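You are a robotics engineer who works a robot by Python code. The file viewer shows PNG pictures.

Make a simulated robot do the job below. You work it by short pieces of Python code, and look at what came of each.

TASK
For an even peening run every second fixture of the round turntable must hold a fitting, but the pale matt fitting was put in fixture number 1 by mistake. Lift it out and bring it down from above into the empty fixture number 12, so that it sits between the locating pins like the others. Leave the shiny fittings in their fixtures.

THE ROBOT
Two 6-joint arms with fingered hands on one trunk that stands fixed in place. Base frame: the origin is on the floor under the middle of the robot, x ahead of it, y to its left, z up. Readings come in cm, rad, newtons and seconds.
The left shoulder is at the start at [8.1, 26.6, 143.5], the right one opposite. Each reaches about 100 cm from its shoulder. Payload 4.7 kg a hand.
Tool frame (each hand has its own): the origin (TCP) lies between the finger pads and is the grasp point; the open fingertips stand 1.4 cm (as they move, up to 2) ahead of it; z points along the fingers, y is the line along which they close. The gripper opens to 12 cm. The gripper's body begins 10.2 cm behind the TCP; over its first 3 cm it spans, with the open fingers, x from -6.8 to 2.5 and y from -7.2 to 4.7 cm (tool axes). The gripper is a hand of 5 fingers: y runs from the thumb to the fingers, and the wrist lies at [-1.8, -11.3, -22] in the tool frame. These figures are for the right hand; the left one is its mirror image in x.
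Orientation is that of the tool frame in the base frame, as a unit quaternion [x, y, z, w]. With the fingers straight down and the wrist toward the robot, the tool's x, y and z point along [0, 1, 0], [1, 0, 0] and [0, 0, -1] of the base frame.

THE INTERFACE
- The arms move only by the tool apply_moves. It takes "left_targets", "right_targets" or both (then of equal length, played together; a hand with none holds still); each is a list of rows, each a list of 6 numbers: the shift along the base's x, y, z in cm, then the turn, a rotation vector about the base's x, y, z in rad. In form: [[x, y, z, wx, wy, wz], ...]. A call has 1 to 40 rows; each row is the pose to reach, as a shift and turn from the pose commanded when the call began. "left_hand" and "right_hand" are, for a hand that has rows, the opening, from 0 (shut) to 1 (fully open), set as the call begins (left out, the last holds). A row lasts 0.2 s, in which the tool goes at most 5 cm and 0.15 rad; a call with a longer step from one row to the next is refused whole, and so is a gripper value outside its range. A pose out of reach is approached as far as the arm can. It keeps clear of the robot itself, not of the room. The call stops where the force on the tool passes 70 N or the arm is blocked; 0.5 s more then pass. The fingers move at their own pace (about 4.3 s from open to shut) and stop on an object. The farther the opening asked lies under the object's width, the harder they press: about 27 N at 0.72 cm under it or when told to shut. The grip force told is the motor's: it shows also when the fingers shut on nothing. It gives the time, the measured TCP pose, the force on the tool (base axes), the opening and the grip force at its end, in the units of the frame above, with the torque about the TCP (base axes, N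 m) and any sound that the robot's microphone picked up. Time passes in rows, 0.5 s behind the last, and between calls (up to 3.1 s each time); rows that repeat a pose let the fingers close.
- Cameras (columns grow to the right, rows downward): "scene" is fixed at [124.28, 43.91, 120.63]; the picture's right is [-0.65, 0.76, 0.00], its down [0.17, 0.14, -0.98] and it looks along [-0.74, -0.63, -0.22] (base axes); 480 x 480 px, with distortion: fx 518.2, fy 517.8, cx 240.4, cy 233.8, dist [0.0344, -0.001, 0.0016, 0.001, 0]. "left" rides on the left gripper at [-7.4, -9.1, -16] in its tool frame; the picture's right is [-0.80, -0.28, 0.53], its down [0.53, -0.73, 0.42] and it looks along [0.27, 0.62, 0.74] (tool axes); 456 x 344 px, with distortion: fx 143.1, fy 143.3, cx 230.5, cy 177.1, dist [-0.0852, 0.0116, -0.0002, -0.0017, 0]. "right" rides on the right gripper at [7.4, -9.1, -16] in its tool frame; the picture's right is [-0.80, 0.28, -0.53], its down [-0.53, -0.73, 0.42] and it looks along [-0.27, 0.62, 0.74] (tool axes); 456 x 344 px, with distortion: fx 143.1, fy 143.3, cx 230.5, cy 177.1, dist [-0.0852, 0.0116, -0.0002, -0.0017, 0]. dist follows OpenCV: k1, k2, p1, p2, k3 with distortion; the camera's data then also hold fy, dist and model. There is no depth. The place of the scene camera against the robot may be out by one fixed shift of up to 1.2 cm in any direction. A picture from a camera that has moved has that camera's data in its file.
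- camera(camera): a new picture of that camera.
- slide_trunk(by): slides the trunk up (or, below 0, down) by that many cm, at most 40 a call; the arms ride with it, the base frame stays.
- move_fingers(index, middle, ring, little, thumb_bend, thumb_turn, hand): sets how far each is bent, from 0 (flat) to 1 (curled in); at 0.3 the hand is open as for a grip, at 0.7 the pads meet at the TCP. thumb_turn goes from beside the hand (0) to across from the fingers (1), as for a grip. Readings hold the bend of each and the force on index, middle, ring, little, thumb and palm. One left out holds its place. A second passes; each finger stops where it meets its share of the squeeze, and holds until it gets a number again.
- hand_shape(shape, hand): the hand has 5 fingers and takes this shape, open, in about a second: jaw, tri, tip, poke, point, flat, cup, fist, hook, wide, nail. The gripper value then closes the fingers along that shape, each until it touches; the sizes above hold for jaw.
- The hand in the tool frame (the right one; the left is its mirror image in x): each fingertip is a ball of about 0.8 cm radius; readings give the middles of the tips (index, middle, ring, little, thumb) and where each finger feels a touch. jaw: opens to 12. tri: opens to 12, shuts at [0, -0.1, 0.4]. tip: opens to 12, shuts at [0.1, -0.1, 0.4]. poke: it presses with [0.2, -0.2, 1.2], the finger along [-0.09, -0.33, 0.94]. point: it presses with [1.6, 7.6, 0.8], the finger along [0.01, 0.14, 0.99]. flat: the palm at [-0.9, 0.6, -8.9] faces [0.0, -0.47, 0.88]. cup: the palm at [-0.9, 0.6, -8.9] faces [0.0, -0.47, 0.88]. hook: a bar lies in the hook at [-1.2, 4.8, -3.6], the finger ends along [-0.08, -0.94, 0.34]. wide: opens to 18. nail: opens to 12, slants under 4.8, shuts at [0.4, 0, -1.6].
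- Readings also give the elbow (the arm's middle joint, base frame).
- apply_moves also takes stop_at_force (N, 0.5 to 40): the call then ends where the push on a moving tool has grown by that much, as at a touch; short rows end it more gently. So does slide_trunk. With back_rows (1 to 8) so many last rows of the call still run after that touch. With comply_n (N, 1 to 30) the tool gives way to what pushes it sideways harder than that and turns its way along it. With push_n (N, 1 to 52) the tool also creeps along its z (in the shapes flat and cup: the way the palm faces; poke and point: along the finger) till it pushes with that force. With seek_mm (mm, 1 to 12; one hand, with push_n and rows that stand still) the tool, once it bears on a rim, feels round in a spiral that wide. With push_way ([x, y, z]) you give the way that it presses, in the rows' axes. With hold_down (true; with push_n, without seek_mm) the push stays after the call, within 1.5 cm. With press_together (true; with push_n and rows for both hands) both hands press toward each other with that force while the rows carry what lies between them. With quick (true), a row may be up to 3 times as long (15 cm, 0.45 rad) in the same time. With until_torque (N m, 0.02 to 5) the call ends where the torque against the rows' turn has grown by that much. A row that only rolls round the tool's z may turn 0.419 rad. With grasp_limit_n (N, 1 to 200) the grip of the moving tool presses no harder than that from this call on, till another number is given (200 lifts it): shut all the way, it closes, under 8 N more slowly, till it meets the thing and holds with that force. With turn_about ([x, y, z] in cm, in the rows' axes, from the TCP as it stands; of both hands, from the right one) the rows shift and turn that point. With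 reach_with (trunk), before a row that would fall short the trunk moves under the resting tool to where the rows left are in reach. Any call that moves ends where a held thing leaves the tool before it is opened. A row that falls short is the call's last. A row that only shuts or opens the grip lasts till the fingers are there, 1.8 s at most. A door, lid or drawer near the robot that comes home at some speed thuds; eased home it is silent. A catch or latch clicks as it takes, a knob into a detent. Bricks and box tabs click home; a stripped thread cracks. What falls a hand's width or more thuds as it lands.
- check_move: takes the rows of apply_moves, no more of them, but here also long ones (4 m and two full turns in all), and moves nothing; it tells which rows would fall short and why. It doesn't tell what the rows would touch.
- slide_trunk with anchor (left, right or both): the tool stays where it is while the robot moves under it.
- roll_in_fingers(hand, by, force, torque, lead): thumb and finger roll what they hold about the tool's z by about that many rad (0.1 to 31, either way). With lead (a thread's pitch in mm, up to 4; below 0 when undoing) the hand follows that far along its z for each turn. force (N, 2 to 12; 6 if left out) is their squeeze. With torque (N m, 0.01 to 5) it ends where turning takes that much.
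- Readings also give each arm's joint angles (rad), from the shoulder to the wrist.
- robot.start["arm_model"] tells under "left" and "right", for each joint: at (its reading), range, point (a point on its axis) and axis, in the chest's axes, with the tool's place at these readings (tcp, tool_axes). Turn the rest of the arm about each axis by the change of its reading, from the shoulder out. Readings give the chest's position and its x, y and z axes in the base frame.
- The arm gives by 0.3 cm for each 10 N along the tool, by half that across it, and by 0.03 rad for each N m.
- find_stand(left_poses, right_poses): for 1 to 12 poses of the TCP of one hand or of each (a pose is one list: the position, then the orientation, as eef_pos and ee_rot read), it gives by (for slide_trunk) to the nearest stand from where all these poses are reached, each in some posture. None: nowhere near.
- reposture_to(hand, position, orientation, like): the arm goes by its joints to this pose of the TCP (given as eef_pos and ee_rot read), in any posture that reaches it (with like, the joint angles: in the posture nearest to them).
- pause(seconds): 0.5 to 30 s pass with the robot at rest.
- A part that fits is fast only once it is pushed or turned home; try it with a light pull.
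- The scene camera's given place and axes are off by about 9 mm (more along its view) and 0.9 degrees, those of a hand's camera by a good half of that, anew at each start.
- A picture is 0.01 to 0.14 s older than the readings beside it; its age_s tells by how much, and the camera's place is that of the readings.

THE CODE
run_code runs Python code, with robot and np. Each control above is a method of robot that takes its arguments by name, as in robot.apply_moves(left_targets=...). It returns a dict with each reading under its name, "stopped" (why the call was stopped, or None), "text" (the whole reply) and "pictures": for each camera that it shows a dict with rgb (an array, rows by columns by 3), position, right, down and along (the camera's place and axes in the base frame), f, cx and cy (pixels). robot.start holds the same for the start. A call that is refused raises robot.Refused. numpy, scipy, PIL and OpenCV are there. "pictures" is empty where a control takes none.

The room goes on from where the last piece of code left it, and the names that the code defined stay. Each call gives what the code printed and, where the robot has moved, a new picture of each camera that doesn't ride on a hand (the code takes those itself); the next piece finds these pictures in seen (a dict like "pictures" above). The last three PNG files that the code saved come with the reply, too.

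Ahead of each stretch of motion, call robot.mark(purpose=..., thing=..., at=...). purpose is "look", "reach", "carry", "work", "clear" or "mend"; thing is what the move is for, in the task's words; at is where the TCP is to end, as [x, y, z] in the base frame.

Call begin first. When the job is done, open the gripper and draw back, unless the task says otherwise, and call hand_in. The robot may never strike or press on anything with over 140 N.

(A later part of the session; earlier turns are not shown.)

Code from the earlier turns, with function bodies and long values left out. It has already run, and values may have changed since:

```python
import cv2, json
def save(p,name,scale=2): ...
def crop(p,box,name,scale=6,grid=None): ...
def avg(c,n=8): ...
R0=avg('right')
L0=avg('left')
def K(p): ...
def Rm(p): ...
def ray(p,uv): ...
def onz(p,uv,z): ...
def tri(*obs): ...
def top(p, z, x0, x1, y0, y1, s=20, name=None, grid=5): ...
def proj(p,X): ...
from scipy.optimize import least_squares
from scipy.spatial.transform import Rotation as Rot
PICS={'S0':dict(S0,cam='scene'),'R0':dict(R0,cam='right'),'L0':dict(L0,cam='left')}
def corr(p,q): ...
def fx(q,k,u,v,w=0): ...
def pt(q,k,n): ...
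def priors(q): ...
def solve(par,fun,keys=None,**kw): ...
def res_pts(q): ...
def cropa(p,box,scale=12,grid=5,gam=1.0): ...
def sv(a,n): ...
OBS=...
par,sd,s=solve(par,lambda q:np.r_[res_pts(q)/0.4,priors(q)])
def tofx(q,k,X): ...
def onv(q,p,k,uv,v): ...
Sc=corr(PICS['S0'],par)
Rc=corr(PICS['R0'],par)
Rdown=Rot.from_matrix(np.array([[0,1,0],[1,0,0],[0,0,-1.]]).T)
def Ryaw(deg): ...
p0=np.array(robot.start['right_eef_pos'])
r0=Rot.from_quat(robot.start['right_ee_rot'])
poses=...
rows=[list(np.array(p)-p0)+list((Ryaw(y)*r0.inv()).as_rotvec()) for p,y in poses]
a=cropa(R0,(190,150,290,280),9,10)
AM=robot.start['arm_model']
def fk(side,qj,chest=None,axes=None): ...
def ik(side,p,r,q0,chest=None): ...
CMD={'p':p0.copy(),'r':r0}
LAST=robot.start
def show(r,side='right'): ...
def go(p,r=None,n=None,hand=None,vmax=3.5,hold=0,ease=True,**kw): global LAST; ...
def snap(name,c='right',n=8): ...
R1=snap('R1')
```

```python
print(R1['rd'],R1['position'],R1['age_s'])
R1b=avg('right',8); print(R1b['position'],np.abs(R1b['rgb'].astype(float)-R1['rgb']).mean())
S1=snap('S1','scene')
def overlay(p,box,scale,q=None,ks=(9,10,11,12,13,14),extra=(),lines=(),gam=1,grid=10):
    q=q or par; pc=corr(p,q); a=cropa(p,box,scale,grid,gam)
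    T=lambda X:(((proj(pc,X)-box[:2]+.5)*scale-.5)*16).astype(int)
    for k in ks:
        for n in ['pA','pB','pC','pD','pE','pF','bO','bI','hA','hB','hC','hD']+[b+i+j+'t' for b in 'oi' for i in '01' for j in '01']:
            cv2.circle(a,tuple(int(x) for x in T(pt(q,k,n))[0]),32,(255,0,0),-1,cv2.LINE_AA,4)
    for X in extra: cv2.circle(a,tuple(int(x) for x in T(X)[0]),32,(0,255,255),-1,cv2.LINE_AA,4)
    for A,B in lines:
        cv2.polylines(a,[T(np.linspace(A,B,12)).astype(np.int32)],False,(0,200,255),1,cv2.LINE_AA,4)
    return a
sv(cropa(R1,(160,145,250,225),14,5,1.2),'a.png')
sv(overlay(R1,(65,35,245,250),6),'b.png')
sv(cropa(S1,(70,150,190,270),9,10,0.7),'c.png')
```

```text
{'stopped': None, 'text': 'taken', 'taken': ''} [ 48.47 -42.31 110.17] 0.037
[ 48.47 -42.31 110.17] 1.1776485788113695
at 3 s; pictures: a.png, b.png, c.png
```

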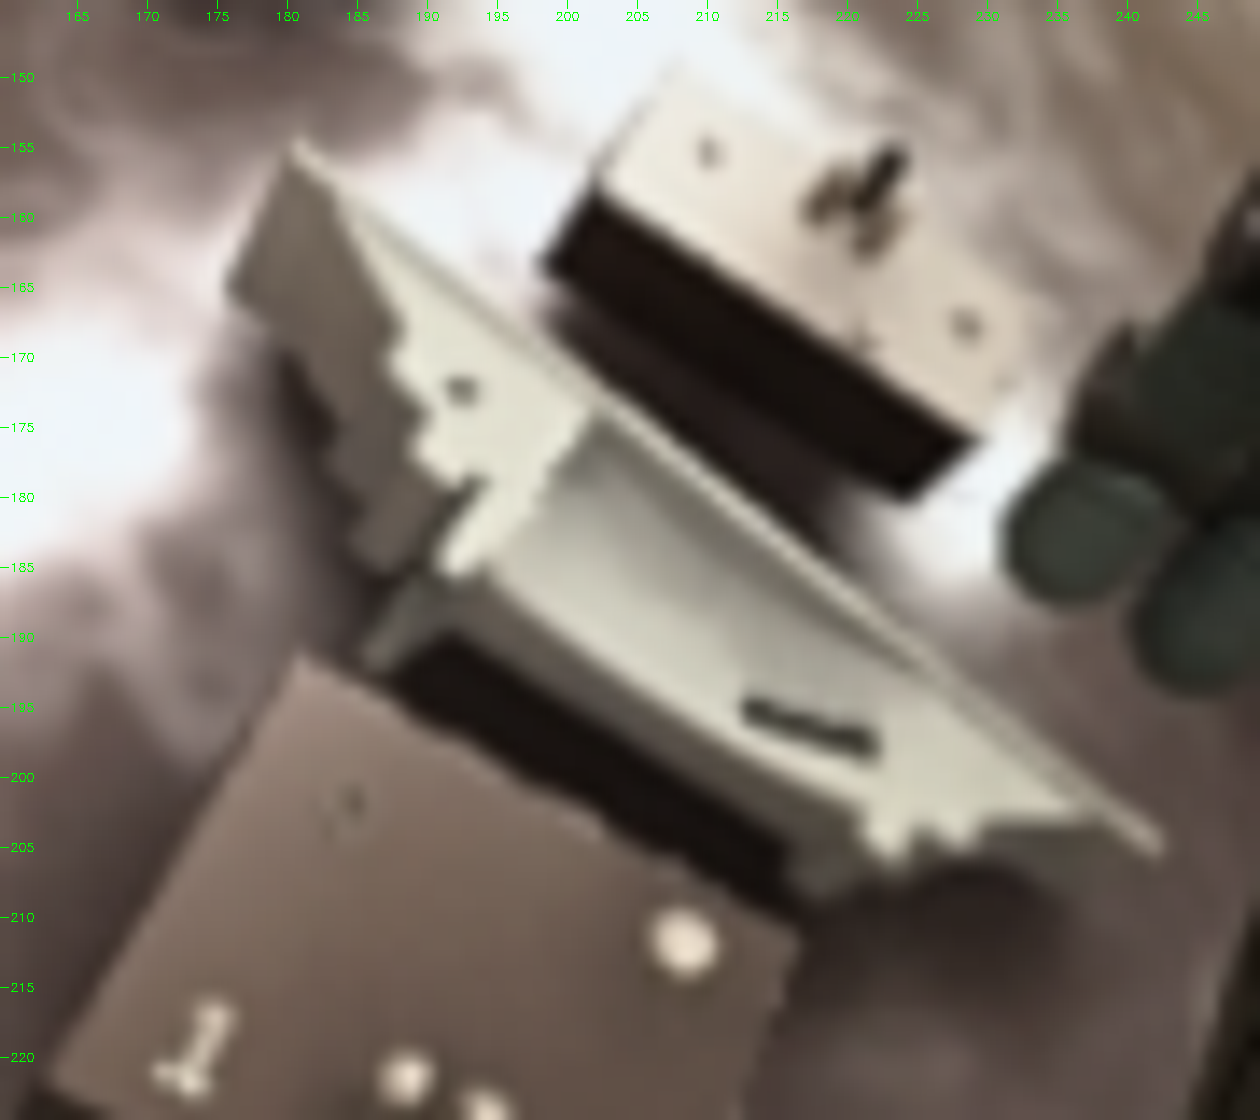

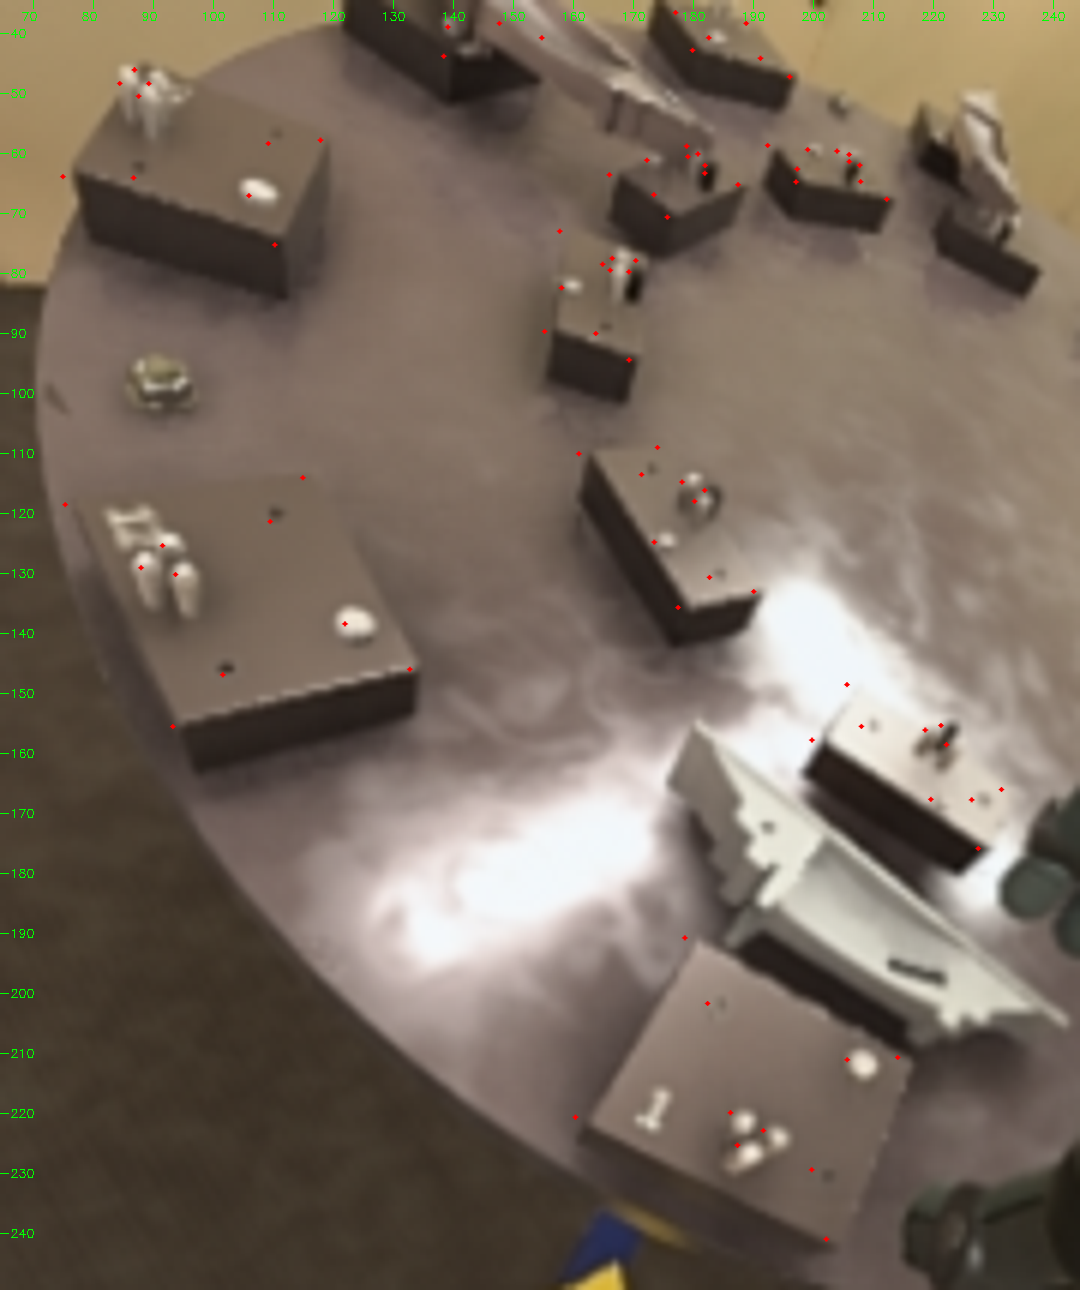

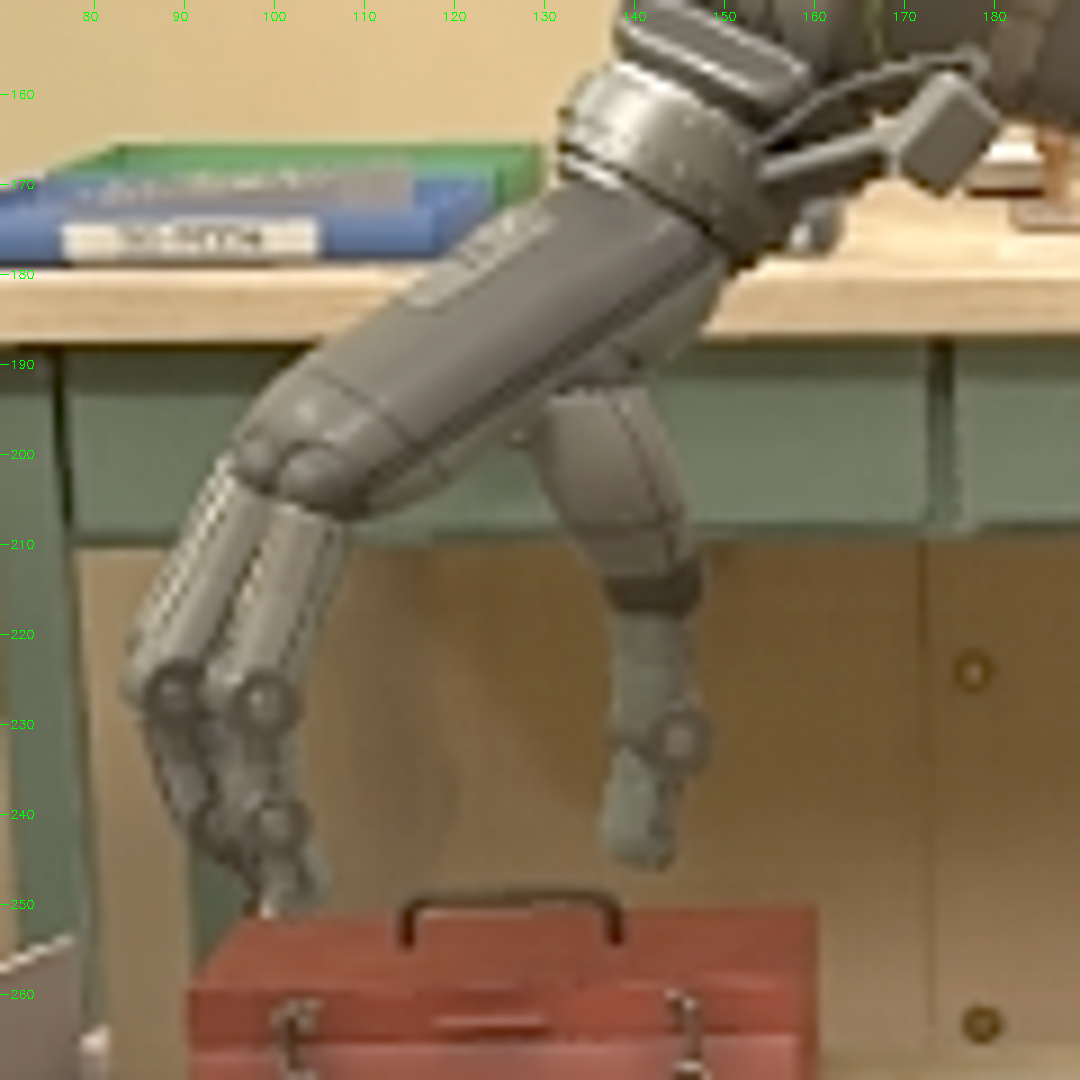

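```python
from scipy.ndimage import map_coordinates
OBS+=[('R1',11,'hA',110.7,56.7),('R1',11,'hB',87.7,62.2),('R1',11,'bO',107.5,66.2),('R1',11,'o11t',76.7,63.3),('R1',11,'o01t',111.8,74.2),
('R1',12,'hA',110.5,120),('R1',12,'hB',102.2,145.7),('R1',12,'bO',123.5,138.2),('R1',12,'pA',92.7,124.7),('R1',12,'pB',95.2,129.8),('R1',12,'pC',88.7,128.3),('R1',12,'o11t',95,155.7),('R1',12,'o01t',134.3,145.8),
('R1',12,'hC',173.2,112.5),('R1',12,'hD',184.5,130.2),('R1',12,'bI',175.5,124.5),('R1',12,'pD',180,114.3),('R1',12,'pE',182,117.8),
('R1',13,'hA',184.7,201.7),('R1',13,'hB',202.5,230.2),('R1',13,'bO',208.3,211.7),('R1',13,'pA',188.5,221.3),('R1',13,'pB',194.2,224.2),('R1',13,'pC',189.5,226.8),('R1',13,'hC',210.1,155.4),('R1',13,'hD',228.5,167.8)]
PICS['R0']['name']='R0'; PICS['R0']['last']=robot.start
for n in ['R0','R1']:
    for i in range(6): par[f'{n}_{i}']=0.
TIPS=[('R0',0,238.7,172.0),('R0',1,247.6,178.1),('R0',2,257.9,183.0),('R1',0,235.9,182.5),('R1',1,244.9,189.0)]
def tipw(rd,i,side='right'): return np.array(rd[side+'_eef_pos'])+Rot.from_quat(rd[side+'_ee_rot']).apply(rd[side+'_fingertips'][i])
def res_tips(q): return np.concatenate([proj(corr(dict(PICS[n],name=None),q),tipw(PICS[n]['last'],i))[0]-(u,v) for n,i,u,v in TIPS])
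par,sd,s=solve(par,lambda q:np.r_[res_pts(q)/0.4,res_tips(q)/0.6,priors(q)])
def gray(p): return p['rgb'].astype(float)@[.3,.55,.15]
def edge_meas(p,pc,A,B,rng=1.6,minc=12,trim=2.5,step=3):
    a,b=proj(pc,[A,B]); L=np.linalg.norm(b-a); out=[]
    if L<2*trim+1 or ((np.array([A,B])-pc['position'])@pc['along']).min()<5 or L>400: return out
    g=p.setdefault('gray',gray(p)); H,W=g.shape
    for t in np.linspace(trim/L,1-trim/L,max(2,int(L/step))):
        c,c2=proj(pc,[A+(B-A)*t,A+(B-A)*(t+.01)]); d=(c2-c)/np.linalg.norm(c2-c); nn=np.array([-d[1],d[0]])
        if not(4<c[0]<W-5 and 4<c[1]<H-5): continue
        ss=np.arange(-rng-1,rng+1.01,.1); pr=np.mean([map_coordinates(g,(c+e*d+ss[:,None]*nn)[:,::-1].T,order=3,prefilter=False) for e in (-1.5,-.75,0,.75,1.5)],0)
        gr=np.abs(np.gradient(pr,ss)); i=10+np.argmax(gr[10:-10])
        if i in(10,len(ss)-11) or gr[i]<minc: continue
        den=gr[i-1]-2*gr[i]+gr[i+1]; off=ss[i]+.05*(gr[i-1]-gr[i+1])/den
        out.append((t,c+off*nn,nn))
    return out
def block_edges(n,q,ks,mask=None,rng=1.3):
    p=PICS[n]; pc=corr(p,q); E=[]
    for k in ks:
        cf=tofx(q,k,pc['position'])
        for b in 'oi':
            vis={'u0':cf[0]<q[b+'u0']-3,'u1':cf[0]>q[b+'u1']+3,'v0':cf[1]<q[b+'v0']-3,'v1':cf[1]>q[b+'v1']+3}
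            F={'u0':('00','01'),'u1':('10','11'),'v0':('00','10'),'v1':('01','11')}; es=set()
            for f,(c1,c2) in F.items():
                if not vis[f]: continue
                uv=proj(pc,[pt(q,k,b+c1+'t'),pt(q,k,b+c2+'t'),pt(q,k,b+c1+'b')]); d1=uv[1]-uv[0]; d2=uv[2]-uv[0]; ar=abs(d1[0]*d2[1]-d1[1]*d2[0])
                if ar/np.linalg.norm(d1)>4: es|={(c1+'t',c2+'t'),(c1+'b',c2+'b')}
                if ar/np.linalg.norm(d2)>4: es|={(c1+'t',c1+'b'),(c2+'t',c2+'b')}
            for c1,c2 in es:
                A,B=pt(q,k,b+c1),pt(q,k,b+c2)
                dd=(A-pc['position']); 
                if dd@pc['along']/np.linalg.norm(dd)<0.42: continue
                m=edge_meas(p,pc,A,B,rng,10)
                m=[x for x in m if mask is None or not mask(x[1])]
                if len(m)>=2: E.append((n,k,b+c1,b+c2,np.array([x[0] for x in m]),np.array([x[1] for x in m]),np.array([x[2] for x in m])))
    return E
def res_edges(q):
    out=[]
    for n,E in EDG.items():
        pc=corr(PICS[n],q)
        X=np.concatenate([pt(q,e[1],e[2])*(1-e[4][:,None])+pt(q,e[1],e[3])*e[4][:,None] for e in E])
        out.append(((proj(pc,X)-np.concatenate([e[5] for e in E]))*np.concatenate([e[6] for e in E])).sum(1))
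    return np.concatenate(out)
def blob(p,uv,r=3,sign=-1):
    g=gray(p); x0,y0=int(round(uv[0])),int(round(uv[1])); Y,X=np.mgrid[y0-r:y0+r+1,x0-r:x0+r+1]; Z=g[Y,X]
    f=lambda a:(a[0]+a[1]*(X-x0)+a[2]*(Y-y0)+a[3]*np.exp(-((X-a[4])**2/a[6]**2+(Y-a[5])**2/a[7]**2)/2)-Z).ravel()
    s=least_squares(f,[np.median(Z),0,0,sign*30,uv[0],uv[1],1,1]); return s.x[4:6]
for i,o in enumerate(OBS):
    if o[2][0]=='h':
        b=blob(PICS[o[0]],o[3:5],2)
        if np.linalg.norm(b-o[3:5])<0.6: OBS[i]=o[:3]+tuple(b)
def inpoly(poly): 
    poly=np.array(poly,np.float32); return lambda uv: cv2.pointPolygonTest(poly,(float(uv[0]),float(uv[1])),False)>=0
def anym(*ms): return lambda uv:any(m(uv) for m in ms)
handm=inpoly([(228,170),(270,138),(300,138),(456,190),(456,344),(200,344),(205,235),(238,205)])
EDG={'S0':block_edges('S0',par,[11,12,13,14],anym(inpoly([(76,285),(110,294),(112,316),(94,330)]),inpoly([(14,277),(80,252),(80,273),(14,294)]))),
 'R0':block_edges('R0',par,range(7,15),anym(handm,inpoly([(195,157),(228,199),(208,199),(193,182)]))),
 'R1':block_edges('R1',par,range(5,14),anym(handm,inpoly([(180,152),(246,205),(215,211),(183,193),(173,165)]))),
 'L0':block_edges('L0',par,range(8,12))}
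def rob(r,c=1.5): return np.sign(r)*c*np.sqrt(np.log1p((r/c)**2))
def wts(): return np.repeat([0.2 if o[2][0]=='h' else 0.4 if o[2][0] in 'pb' else 0.7 for o in OBS],2)
def total(q): return np.r_[rob(res_pts(q)/wts(),2.5),res_tips(q)/0.6,rob(res_edges(q)/0.3),priors(q)]
par,sd,s=solve(par,total,max_nfev=25)
def report():
    print({k:(round(float(par[k]),3),round(float(sd.get(k,0)),3)) for k in list(par)[:13]},np.degrees(par['th']))
    for n in ['pA','pB','pC','pD','pE','pF','bO','bI','hA','hB','hC','hD']: print(n,np.array([par[n+'u'],par[n+'v'],par.get(n+'w',0)]),end='; ')
    print()
    for c in ['scene','right','left']+[n+'_' for n in PICS if n+'_0' in par]: print(c,np.array([par[f'{c}{i}'] for i in range(3)]),1000*np.array([par[f'{c}{i}'] for i in range(3,6)]))
    print(res_pts(par).std(),res_edges(par).std(),len(res_edges(par)),res_tips(par))
report()
Sc=corr(PICS['S0'],par);Rc=corr(PICS['R0'],par);R1c=corr(R1,par)
print('tipA',tri((Sc,(92.8,306.3)),(Rc,(197,160.3)),(R1c,(180.7,155))))
print('tipAb',tri((Sc,(93.9,328)),(R1c,(175.5,165.3))))
print('tipB',tri((Sc,(77.5,286.8)),(R1c,(242.3,205.2))))
print('hole',tri((Sc,(96.5,301)),(R1c,(192.4,172.3))))
print('lug',tri((Sc,(108,297.5)),(Rc,(197.6,177.2)),(R1c,(191.7,185.3))))
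print('lugb',tri((Sc,(109,314)),(R1c,(185.8,192.3))))
print('lug2',tri((Sc,(96.5,289.8)),(Rc,(212.7,194.6)),(R1c,(222.8,205.8))))
print('mark',tri((Sc,(94,296.3)),(Rc,(209,187.7)),(R1c,(213,195.2))),tri((Sc,(90.5,293.3)),(Rc,(213.5,190.4)),(R1c,(221.7,197.8))))
```

```text
{'cx': (99.363, 0.245), 'cy': (-63.84, 0.17), 'zt': (82.436, 0.193), 'th': (2.308, 0.003), 'h': (3.012, 0.013), 'ou0': (42.199, 0.156), 'ou1': (49.103, 0.18), 'ov0': (-4.465, 0.069), 'ov1': (4.445, 0.067), 'iu0': (27.622, 0.104), 'iu1': (31.5, 0.117), 'iv0': (-4.391, 0.048), 'iv1': (4.381, 0.047)} 132.26352892314398
pA [47.43 -0.6   1.9 ]; pB [47.44  0.59  1.91]; pC [48.21  0.04  1.87]; pD [29.06 -0.58  1.87]; pE [29.11  0.57  1.89]; pF [28.22 -0.02  1.82]; bO [43.46  2.52  0.54]; bI [31.06  1.3   0.52]; hA [43.91 -2.72  0.  ]; hB [47.33  3.01  0.  ]; hC [29.26 -2.9   0.  ]; hD [29.27  3.13  0.  ]; 
scene [-1.28 -0.13  0.75] [ 8.32 -0.43  0.3 ]
right [-0.27 -0.07 -0.78] [ 8.04 -1.64 -0.57]
left [ 0.1  -0.09  0.22] [ 1.45  5.86 -5.54]
R0_ [ 0.04  0.01 -0.02] [-0.13  1.22 -0.04]
R1_ [-0.05 -0.   -0.  ] [ 0.86 -1.64 -0.14]
0.3393065743090466 0.2091772879704759 744 [ 0.53 -0.45  0.62 -0.17  0.6   0.06 -0.99  0.32 -0.64  0.03]
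tipA (array([ 68.15, -44.79,  84.03]), [array([0.2, 0.1]), array([ 0. , -0.1]), array([0.2, 0. ])])
tipAb (array([ 68.2 , -44.75,  79.39]), [array([0.3, 0.1]), array([ 0.2, -0.2])])
tipB (array([ 60.68, -62.21,  82.63]), [array([0.1, 0.1]), array([ 0.1, -0.1])])
hole (array([ 65.06, -48.13,  83.56]), [array([0.1, 0. ]), array([ 0.1, -0. ])])
lug (array([ 62.  , -48.39,  83.48]), [array([ 0.1, -0.1]), array([0.2, 0.2]), array([-0.4, -0.3])])
lugb (array([ 61.86, -48.44,  79.62]), [array([0.4, 0.2]), array([ 0.3, -0.2])])
lug2 (array([ 59.38, -56.47,  82.81]), [array([ 0.2, -0. ]), array([0.1, 0.2]), array([-0.1, -0.4])])
mark (array([ 61.58, -54.15,  82.28]), [array([0.5, 0.3]), array([ 0.1, -0.1]), array([ 0.3, -0.1])]) (array([ 61.29, -56.14,  82.58]), [array([-0.2, -0.2]), array([0.1, 0.2]), array([-0.4, -0.1])])
at 3 s; pictures: none, as the robot has not moved
```

```python
def drawtips(p,box,scale,side='right',gam=.7,rd=None):
    a=cropa(p,box,scale,10,gam); pc=corr(dict(p,name=None),par); rd=rd or p['last']
    for i in range(5):
        X=tipw(rd,i,side); uv=proj(pc,X)[0]; rad=0.8*pc['f']/((X-pc['position'])@pc['along'])
        cv2.circle(a,(int((uv[0]-box[0]+.5)*scale),int((uv[1]-box[1]+.5)*scale)),int(rad*scale),(0,255,255),1)
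    return a
PICS['S0']['last']=robot.start;PICS['L0']['last']=robot.start
sv(np.vstack([drawtips(S1,(80,220,160,260),14),drawtips(PICS['S0'],(115,135,195,175),14)]),'a.png')
sv(drawtips(R1,(200,160,280,260),11),'b.png')
sv(drawtips(PICS['S0'],(400,300,480,370),11,'left'),'c.png')
```

```text
at 3 s; pictures: a.png, b.png, c.png
```

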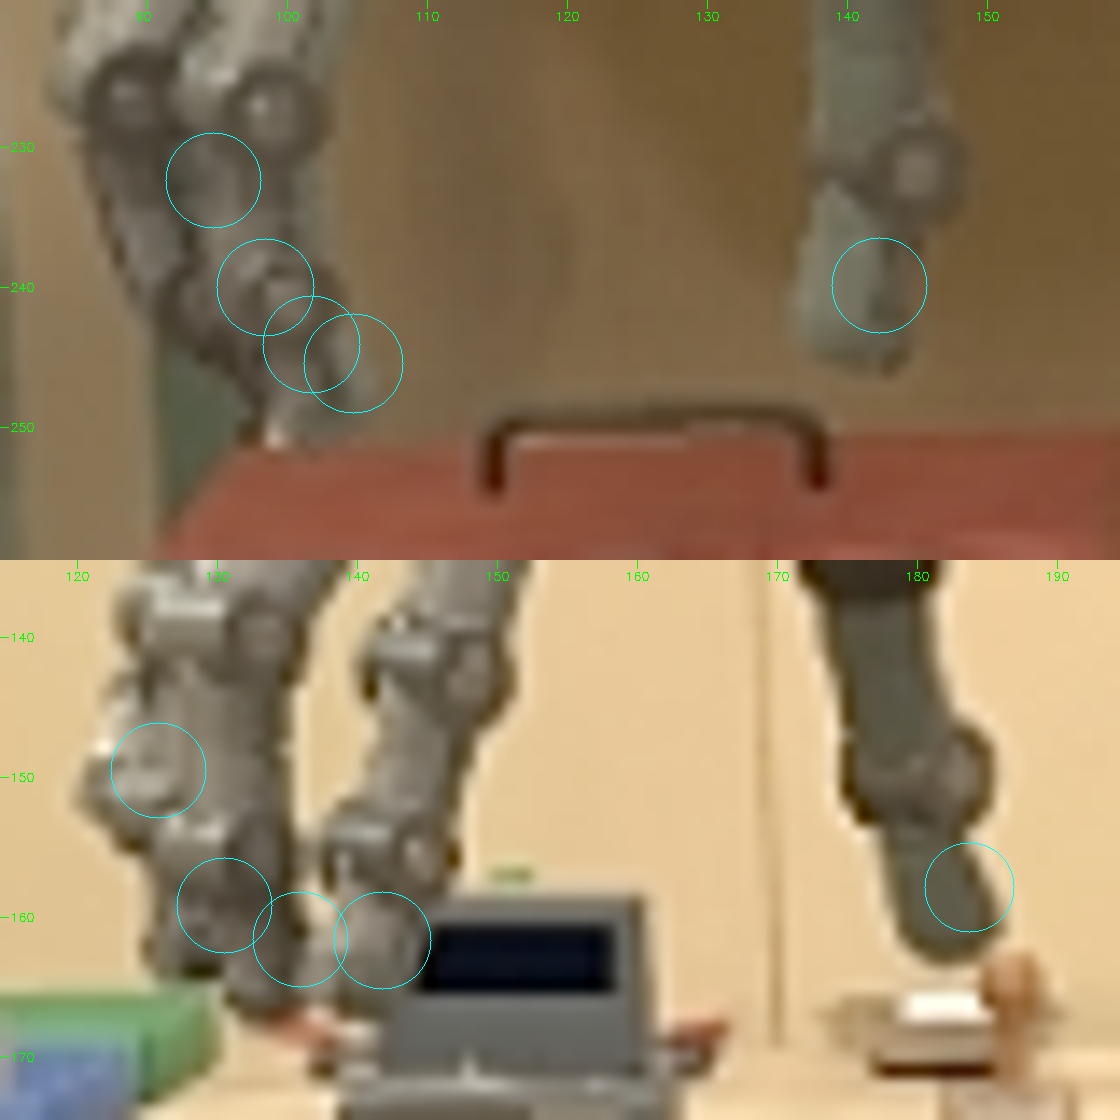

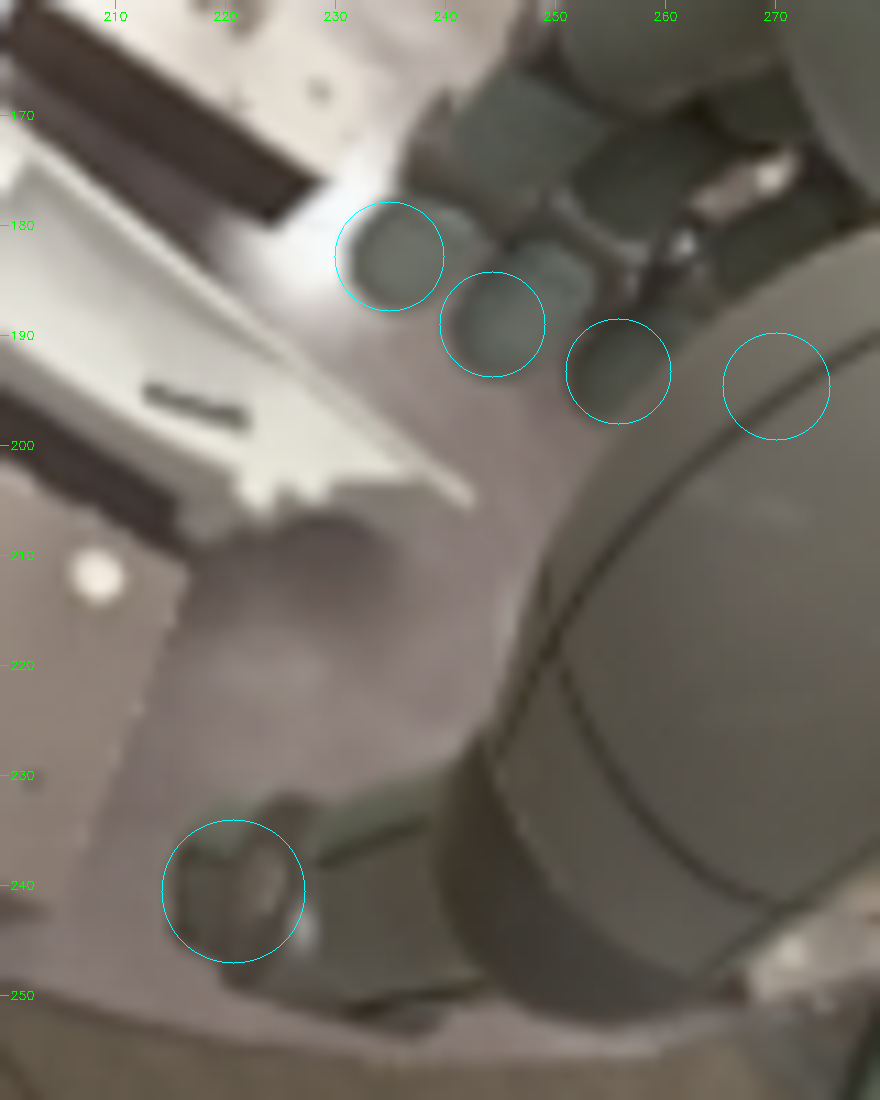

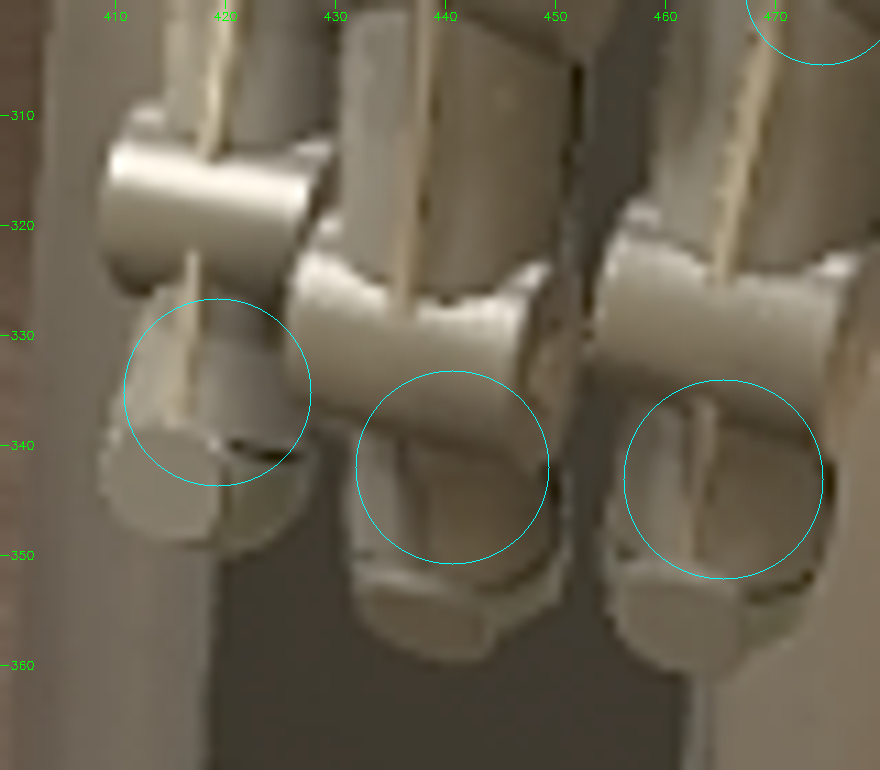

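```python
TIPS=[t+('right',0.7) for t in TIPS]+[('S1',4,140.2,242.5,'right',.5),('S1',0,102.3,247.8,'right',.5),('S0',4,182.0,159.8,'right',.5),('S0',0,139.8,163.8,'right',.5),('S0',1,133.6,163.9,'right',.5),
('S0',0,418.8,341.7,'left',2),('S0',1,441,349.5,'left',2),('S0',2,464.5,351,'left',2),('R0',4,213.8,261,'right',1)]
def res_tips(q): return np.concatenate([(proj(corr(dict(PICS[n],name=None),q),tipw(PICS[n]['last'],i,sd_))[0]-(u,v))*0.6/w for n,i,u,v,sd_,w in TIPS])
_corr=corr;_priors=priors
def corr(p,q):
    o=_corr(p,q); c=p['cam']
    if c+'f' in q:
        o['f']=p['f']*(1+q[c+'f']);o['fy']=p['fy']*(1+q[c+'f']);o['cx']=p['cx']+q[c+'cx'];o['cy']=p['cy']+q[c+'cy']; o['dist']=np.array(p['dist'])+[q[c+'k'],0,0,0,0]
    return o
def priors(q):
    r=_priors(q)
    for c in ['scene','right','left']: r+=[q[c+'f']/.003,q[c+'cx']/.5,q[c+'cy']/.5,q[c+'k']/.002]
    return r
for c in ['scene','right','left']:
    for k in ['f','cx','cy','k']: par[c+k]=0.
par,sd,s=solve(par,total,max_nfev=25); report()
print({c+k:round(par[c+k],4) for c in ['scene','right','left'] for k in ['f','cx','cy','k']})
def fitpts():
    Sc=corr(PICS['S0'],par);Rc=corr(PICS['R0'],par);R1c=corr(R1,par)
    return dict(A=tri((Sc,(92.8,306.3)),(Rc,(197,160.3)),(R1c,(180.7,155)))[0],Ab=tri((Sc,(93.9,328)),(R1c,(175.5,165.3)))[0],B=tri((Sc,(77.5,286.8)),(R1c,(242.3,205.2)))[0],
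    hole=tri((Sc,(96.5,301)),(R1c,(192.4,172.3)))[0],lug=tri((Sc,(108,297.5)),(Rc,(197.6,177.2)),(R1c,(191.7,185.3)))[0],lug2=tri((Sc,(96.5,289.8)),(Rc,(212.7,194.6)),(R1c,(222.8,205.8)))[0])
FP=fitpts(); print(FP)
ea=FP['A']-FP['B'];ea[2]=0;print('len',np.linalg.norm(ea));ea/=np.linalg.norm(ea);eb=np.cross([0,0,1],ea);O=(FP['A']+FP['B'])/2;O[2]=par['zt']-par['h']
MF=np.array([ea,eb,[0,0,1]]); tof=lambda X:MF@(X-O)
print(O,np.degrees(np.arctan2(ea[1],ea[0])),{k:tof(v) for k,v in FP.items()})
print({n:tof(pt(par,13,n)) for n in ['o00t','o01t','i10t','i11t','bO','bI']})
R1c=corr(R1,par);Rc=corr(PICS['R0'],par);Sc=corr(PICS['S0'],par);Lc=corr(PICS['L0'],par)
for uv in [(195,186.5),(201,191.3),(207,195.2),(213,198.8),(220,202)]:
    print(uv,[(tof(onz(R1c,uv,O[2]+h)),proj(Sc,onz(R1c,uv,O[2]+h))[0]) for h in (2.5,3,3.5)])
```

```text
{'cx': (98.768, 0.085), 'cy': (-63.567, 0.122), 'zt': (83.007, 0.06), 'th': (2.307, 0.002), 'h': (2.997, 0.009), 'ou0': (42.005, 0.076), 'ou1': (48.874, 0.085), 'ov0': (-4.455, 0.067), 'ov1': (4.408, 0.065), 'iu0': (27.496, 0.053), 'iu1': (31.359, 0.059), 'iv0': (-4.377, 0.046), 'iv1': (4.364, 0.045)} 132.19845708636507
pA [47.18 -0.6   1.89]; pB [47.19  0.58  1.89]; pC [47.96  0.02  1.86]; pD [28.93 -0.58  1.86]; pE [28.97  0.58  1.87]; pF [28.09 -0.03  1.81]; bO [43.26  2.5   0.54]; bI [30.92  1.29  0.52]; hA [43.7  -2.71  0.  ]; hB [47.09  2.99  0.  ]; hC [29.13 -2.9   0.  ]; hD [29.14  3.11  0.  ]; 
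scene [-1.14 -0.63  1.26] [8.54 1.08 0.47]
right [-0.26 -0.22 -1.01] [ 6.89 -1.74  0.31]
left [ 0.15 -0.11 -0.28] [ 3.13  4.62 -5.06]
R0_ [ 0.03 -0.02 -0.  ] [ 0.64  0.87 -0.06]
R1_ [-0.04  0.04 -0.09] [-0.33 -0.89  0.34]
0.33459622362392205 0.20672091294306258 744 [ 0.29  0.02  0.25  0.14  0.09  0.25 -0.95  0.56 -0.79  0.19  0.24 -0.34
  0.41  0.09  0.07 -0.14  0.11 -0.16  0.52 -0.44 -0.02  0.01 -0.2  -0.22
  0.23 -0.27  1.3  -1.8 ]
{'scenef': np.float64(-0.0003), 'scenecx': np.float64(-0.0468), 'scenecy': np.float64(-0.0235), 'scenek': np.float64(0.0002), 'rightf': np.float64(-0.0071), 'rightcx': np.float64(0.0116), 'rightcy': np.float64(-0.3569), 'rightk': np.float64(-0.0007), 'leftf': np.float64(0.0004), 'leftcx': np.float64(-0.0801), 'leftcy': np.float64(-0.2241), 'leftk': np.float64(-0.0003)}
{'A': array([ 67.72, -44.58,  84.59]), 'Ab': array([ 67.77, -44.53,  79.98]), 'B': array([ 60.25, -61.89,  83.2 ]), 'hole': array([ 64.65, -47.88,  84.13]), 'lug': array([ 61.6 , -48.16,  84.04]), 'lug2': array([ 58.98, -56.21,  83.37])}
len 18.84492441834918
[ 63.99 -53.23  80.01] 66.66288653107792 {'A': array([9.42, 0.  , 4.58]), 'Ab': array([ 9.49, -0.03, -0.03]), 'B': array([-9.42,  0.  ,  3.19]), 'hole': array([5.18, 1.51, 4.12]), 'lug': array([3.72, 4.2 , 4.03]), 'lug2': array([-4.71,  3.42,  3.36])}
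{'o00t': array([4.67, 6.21, 3.  ]), 'o01t': array([-4.15,  5.35,  3.  ]), 'i10t': array([ 5.62, -4.39,  3.  ]), 'i11t': array([-3.08, -5.24,  3.  ]), 'bO': array([-2.37,  6.78,  3.54]), 'bI': array([ 0.02, -5.38,  3.51])}
(195, 186.5) [(array([2.85, 3.09, 2.5 ]), array([102.28, 303.78])), (array([2.87, 3.37, 3.  ]), array([103.52, 301.41])), (array([2.9 , 3.66, 3.5 ]), array([104.77, 299.04]))]
(201, 191.3) [(array([1.13, 3.2 , 2.5 ]), array([101.12, 301.29])), (array([1.19, 3.48, 3.  ]), array([102.37, 299.  ])), (array([1.25, 3.76, 3.5 ]), array([103.62, 296.7 ]))]
(207, 195.2) [(array([-0.5 ,  3.12,  2.5 ]), array([ 99.23, 299.1 ])), (array([-0.42,  3.4 ,  3.  ]), array([100.5 , 296.88])), (array([-0.33,  3.69,  3.5 ]), array([101.76, 294.65]))]
(213, 198.8) [(array([-2.14,  2.98,  2.5 ]), array([ 97.09, 297.01])), (array([-2.03,  3.26,  3.  ]), array([ 98.38, 294.84])), (array([-1.91,  3.55,  3.5 ]), array([ 99.67, 292.67]))]
(220, 202) [(array([-4.  ,  2.59,  2.5 ]), array([ 93.72, 294.84])), (array([-3.85,  2.89,  3.  ]), array([ 95.05, 292.74])), (array([-3.7 ,  3.18,  3.5 ]), array([ 96.38, 290.63]))]
at 3 s; pictures: none, as the robot has not moved
```

```python
yawg=np.degrees(np.arctan2(ea[1],ea[0]))-90
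G=O+0.8*ea+1.4*eb+[0,0,2.6]
print(G,yawg)
robot.mark(purpose='reach',thing='pale matt fitting',at=list(G))
go(G+[0.15,0,4.0],Ryaw(yawg),hand=0.375,n=7)
R2=snap('R2'); S2=snap('S2','scene')
print(R2['position'])
sv(overlay(R2,(30,20,330,330),4),'a.png')
sv(drawtips(R2,(150,150,290,290),8,gam=.9),'b.png')
sv(drawtips(S2,(50,240,150,335),11),'c.png')
```

```text
[ 63.02 -51.95  82.61] -23.337113468922084
t 5.1 stopped None
  eef_pos [63.01, -52.18, 86.94]
  ee_rot [0.835, 0.55, -0.002, 0.001]
  force [-0.3, 0.1, -0.1]
  torque [0.02, 0.02, -0.01]
  grip_width 4.4
  grasp_force 0.0
  finger forces [0.1, 0.0, 0.0, 0.0, 0.1, 0.0]
  fingertips [[0.68, 3.0, 0.51], [-1.3, 3.13, 0.44], [-3.32, 3.21, 0.01], [-5.06, 3.49, -1.41], [-0.01, -3.09, 0.39]]
  chest [0.54, -0.21, 143.3]
[ 57.59 -41.76 102.75]
at 5 s; pictures: scene, a.png, b.png, c.png
```

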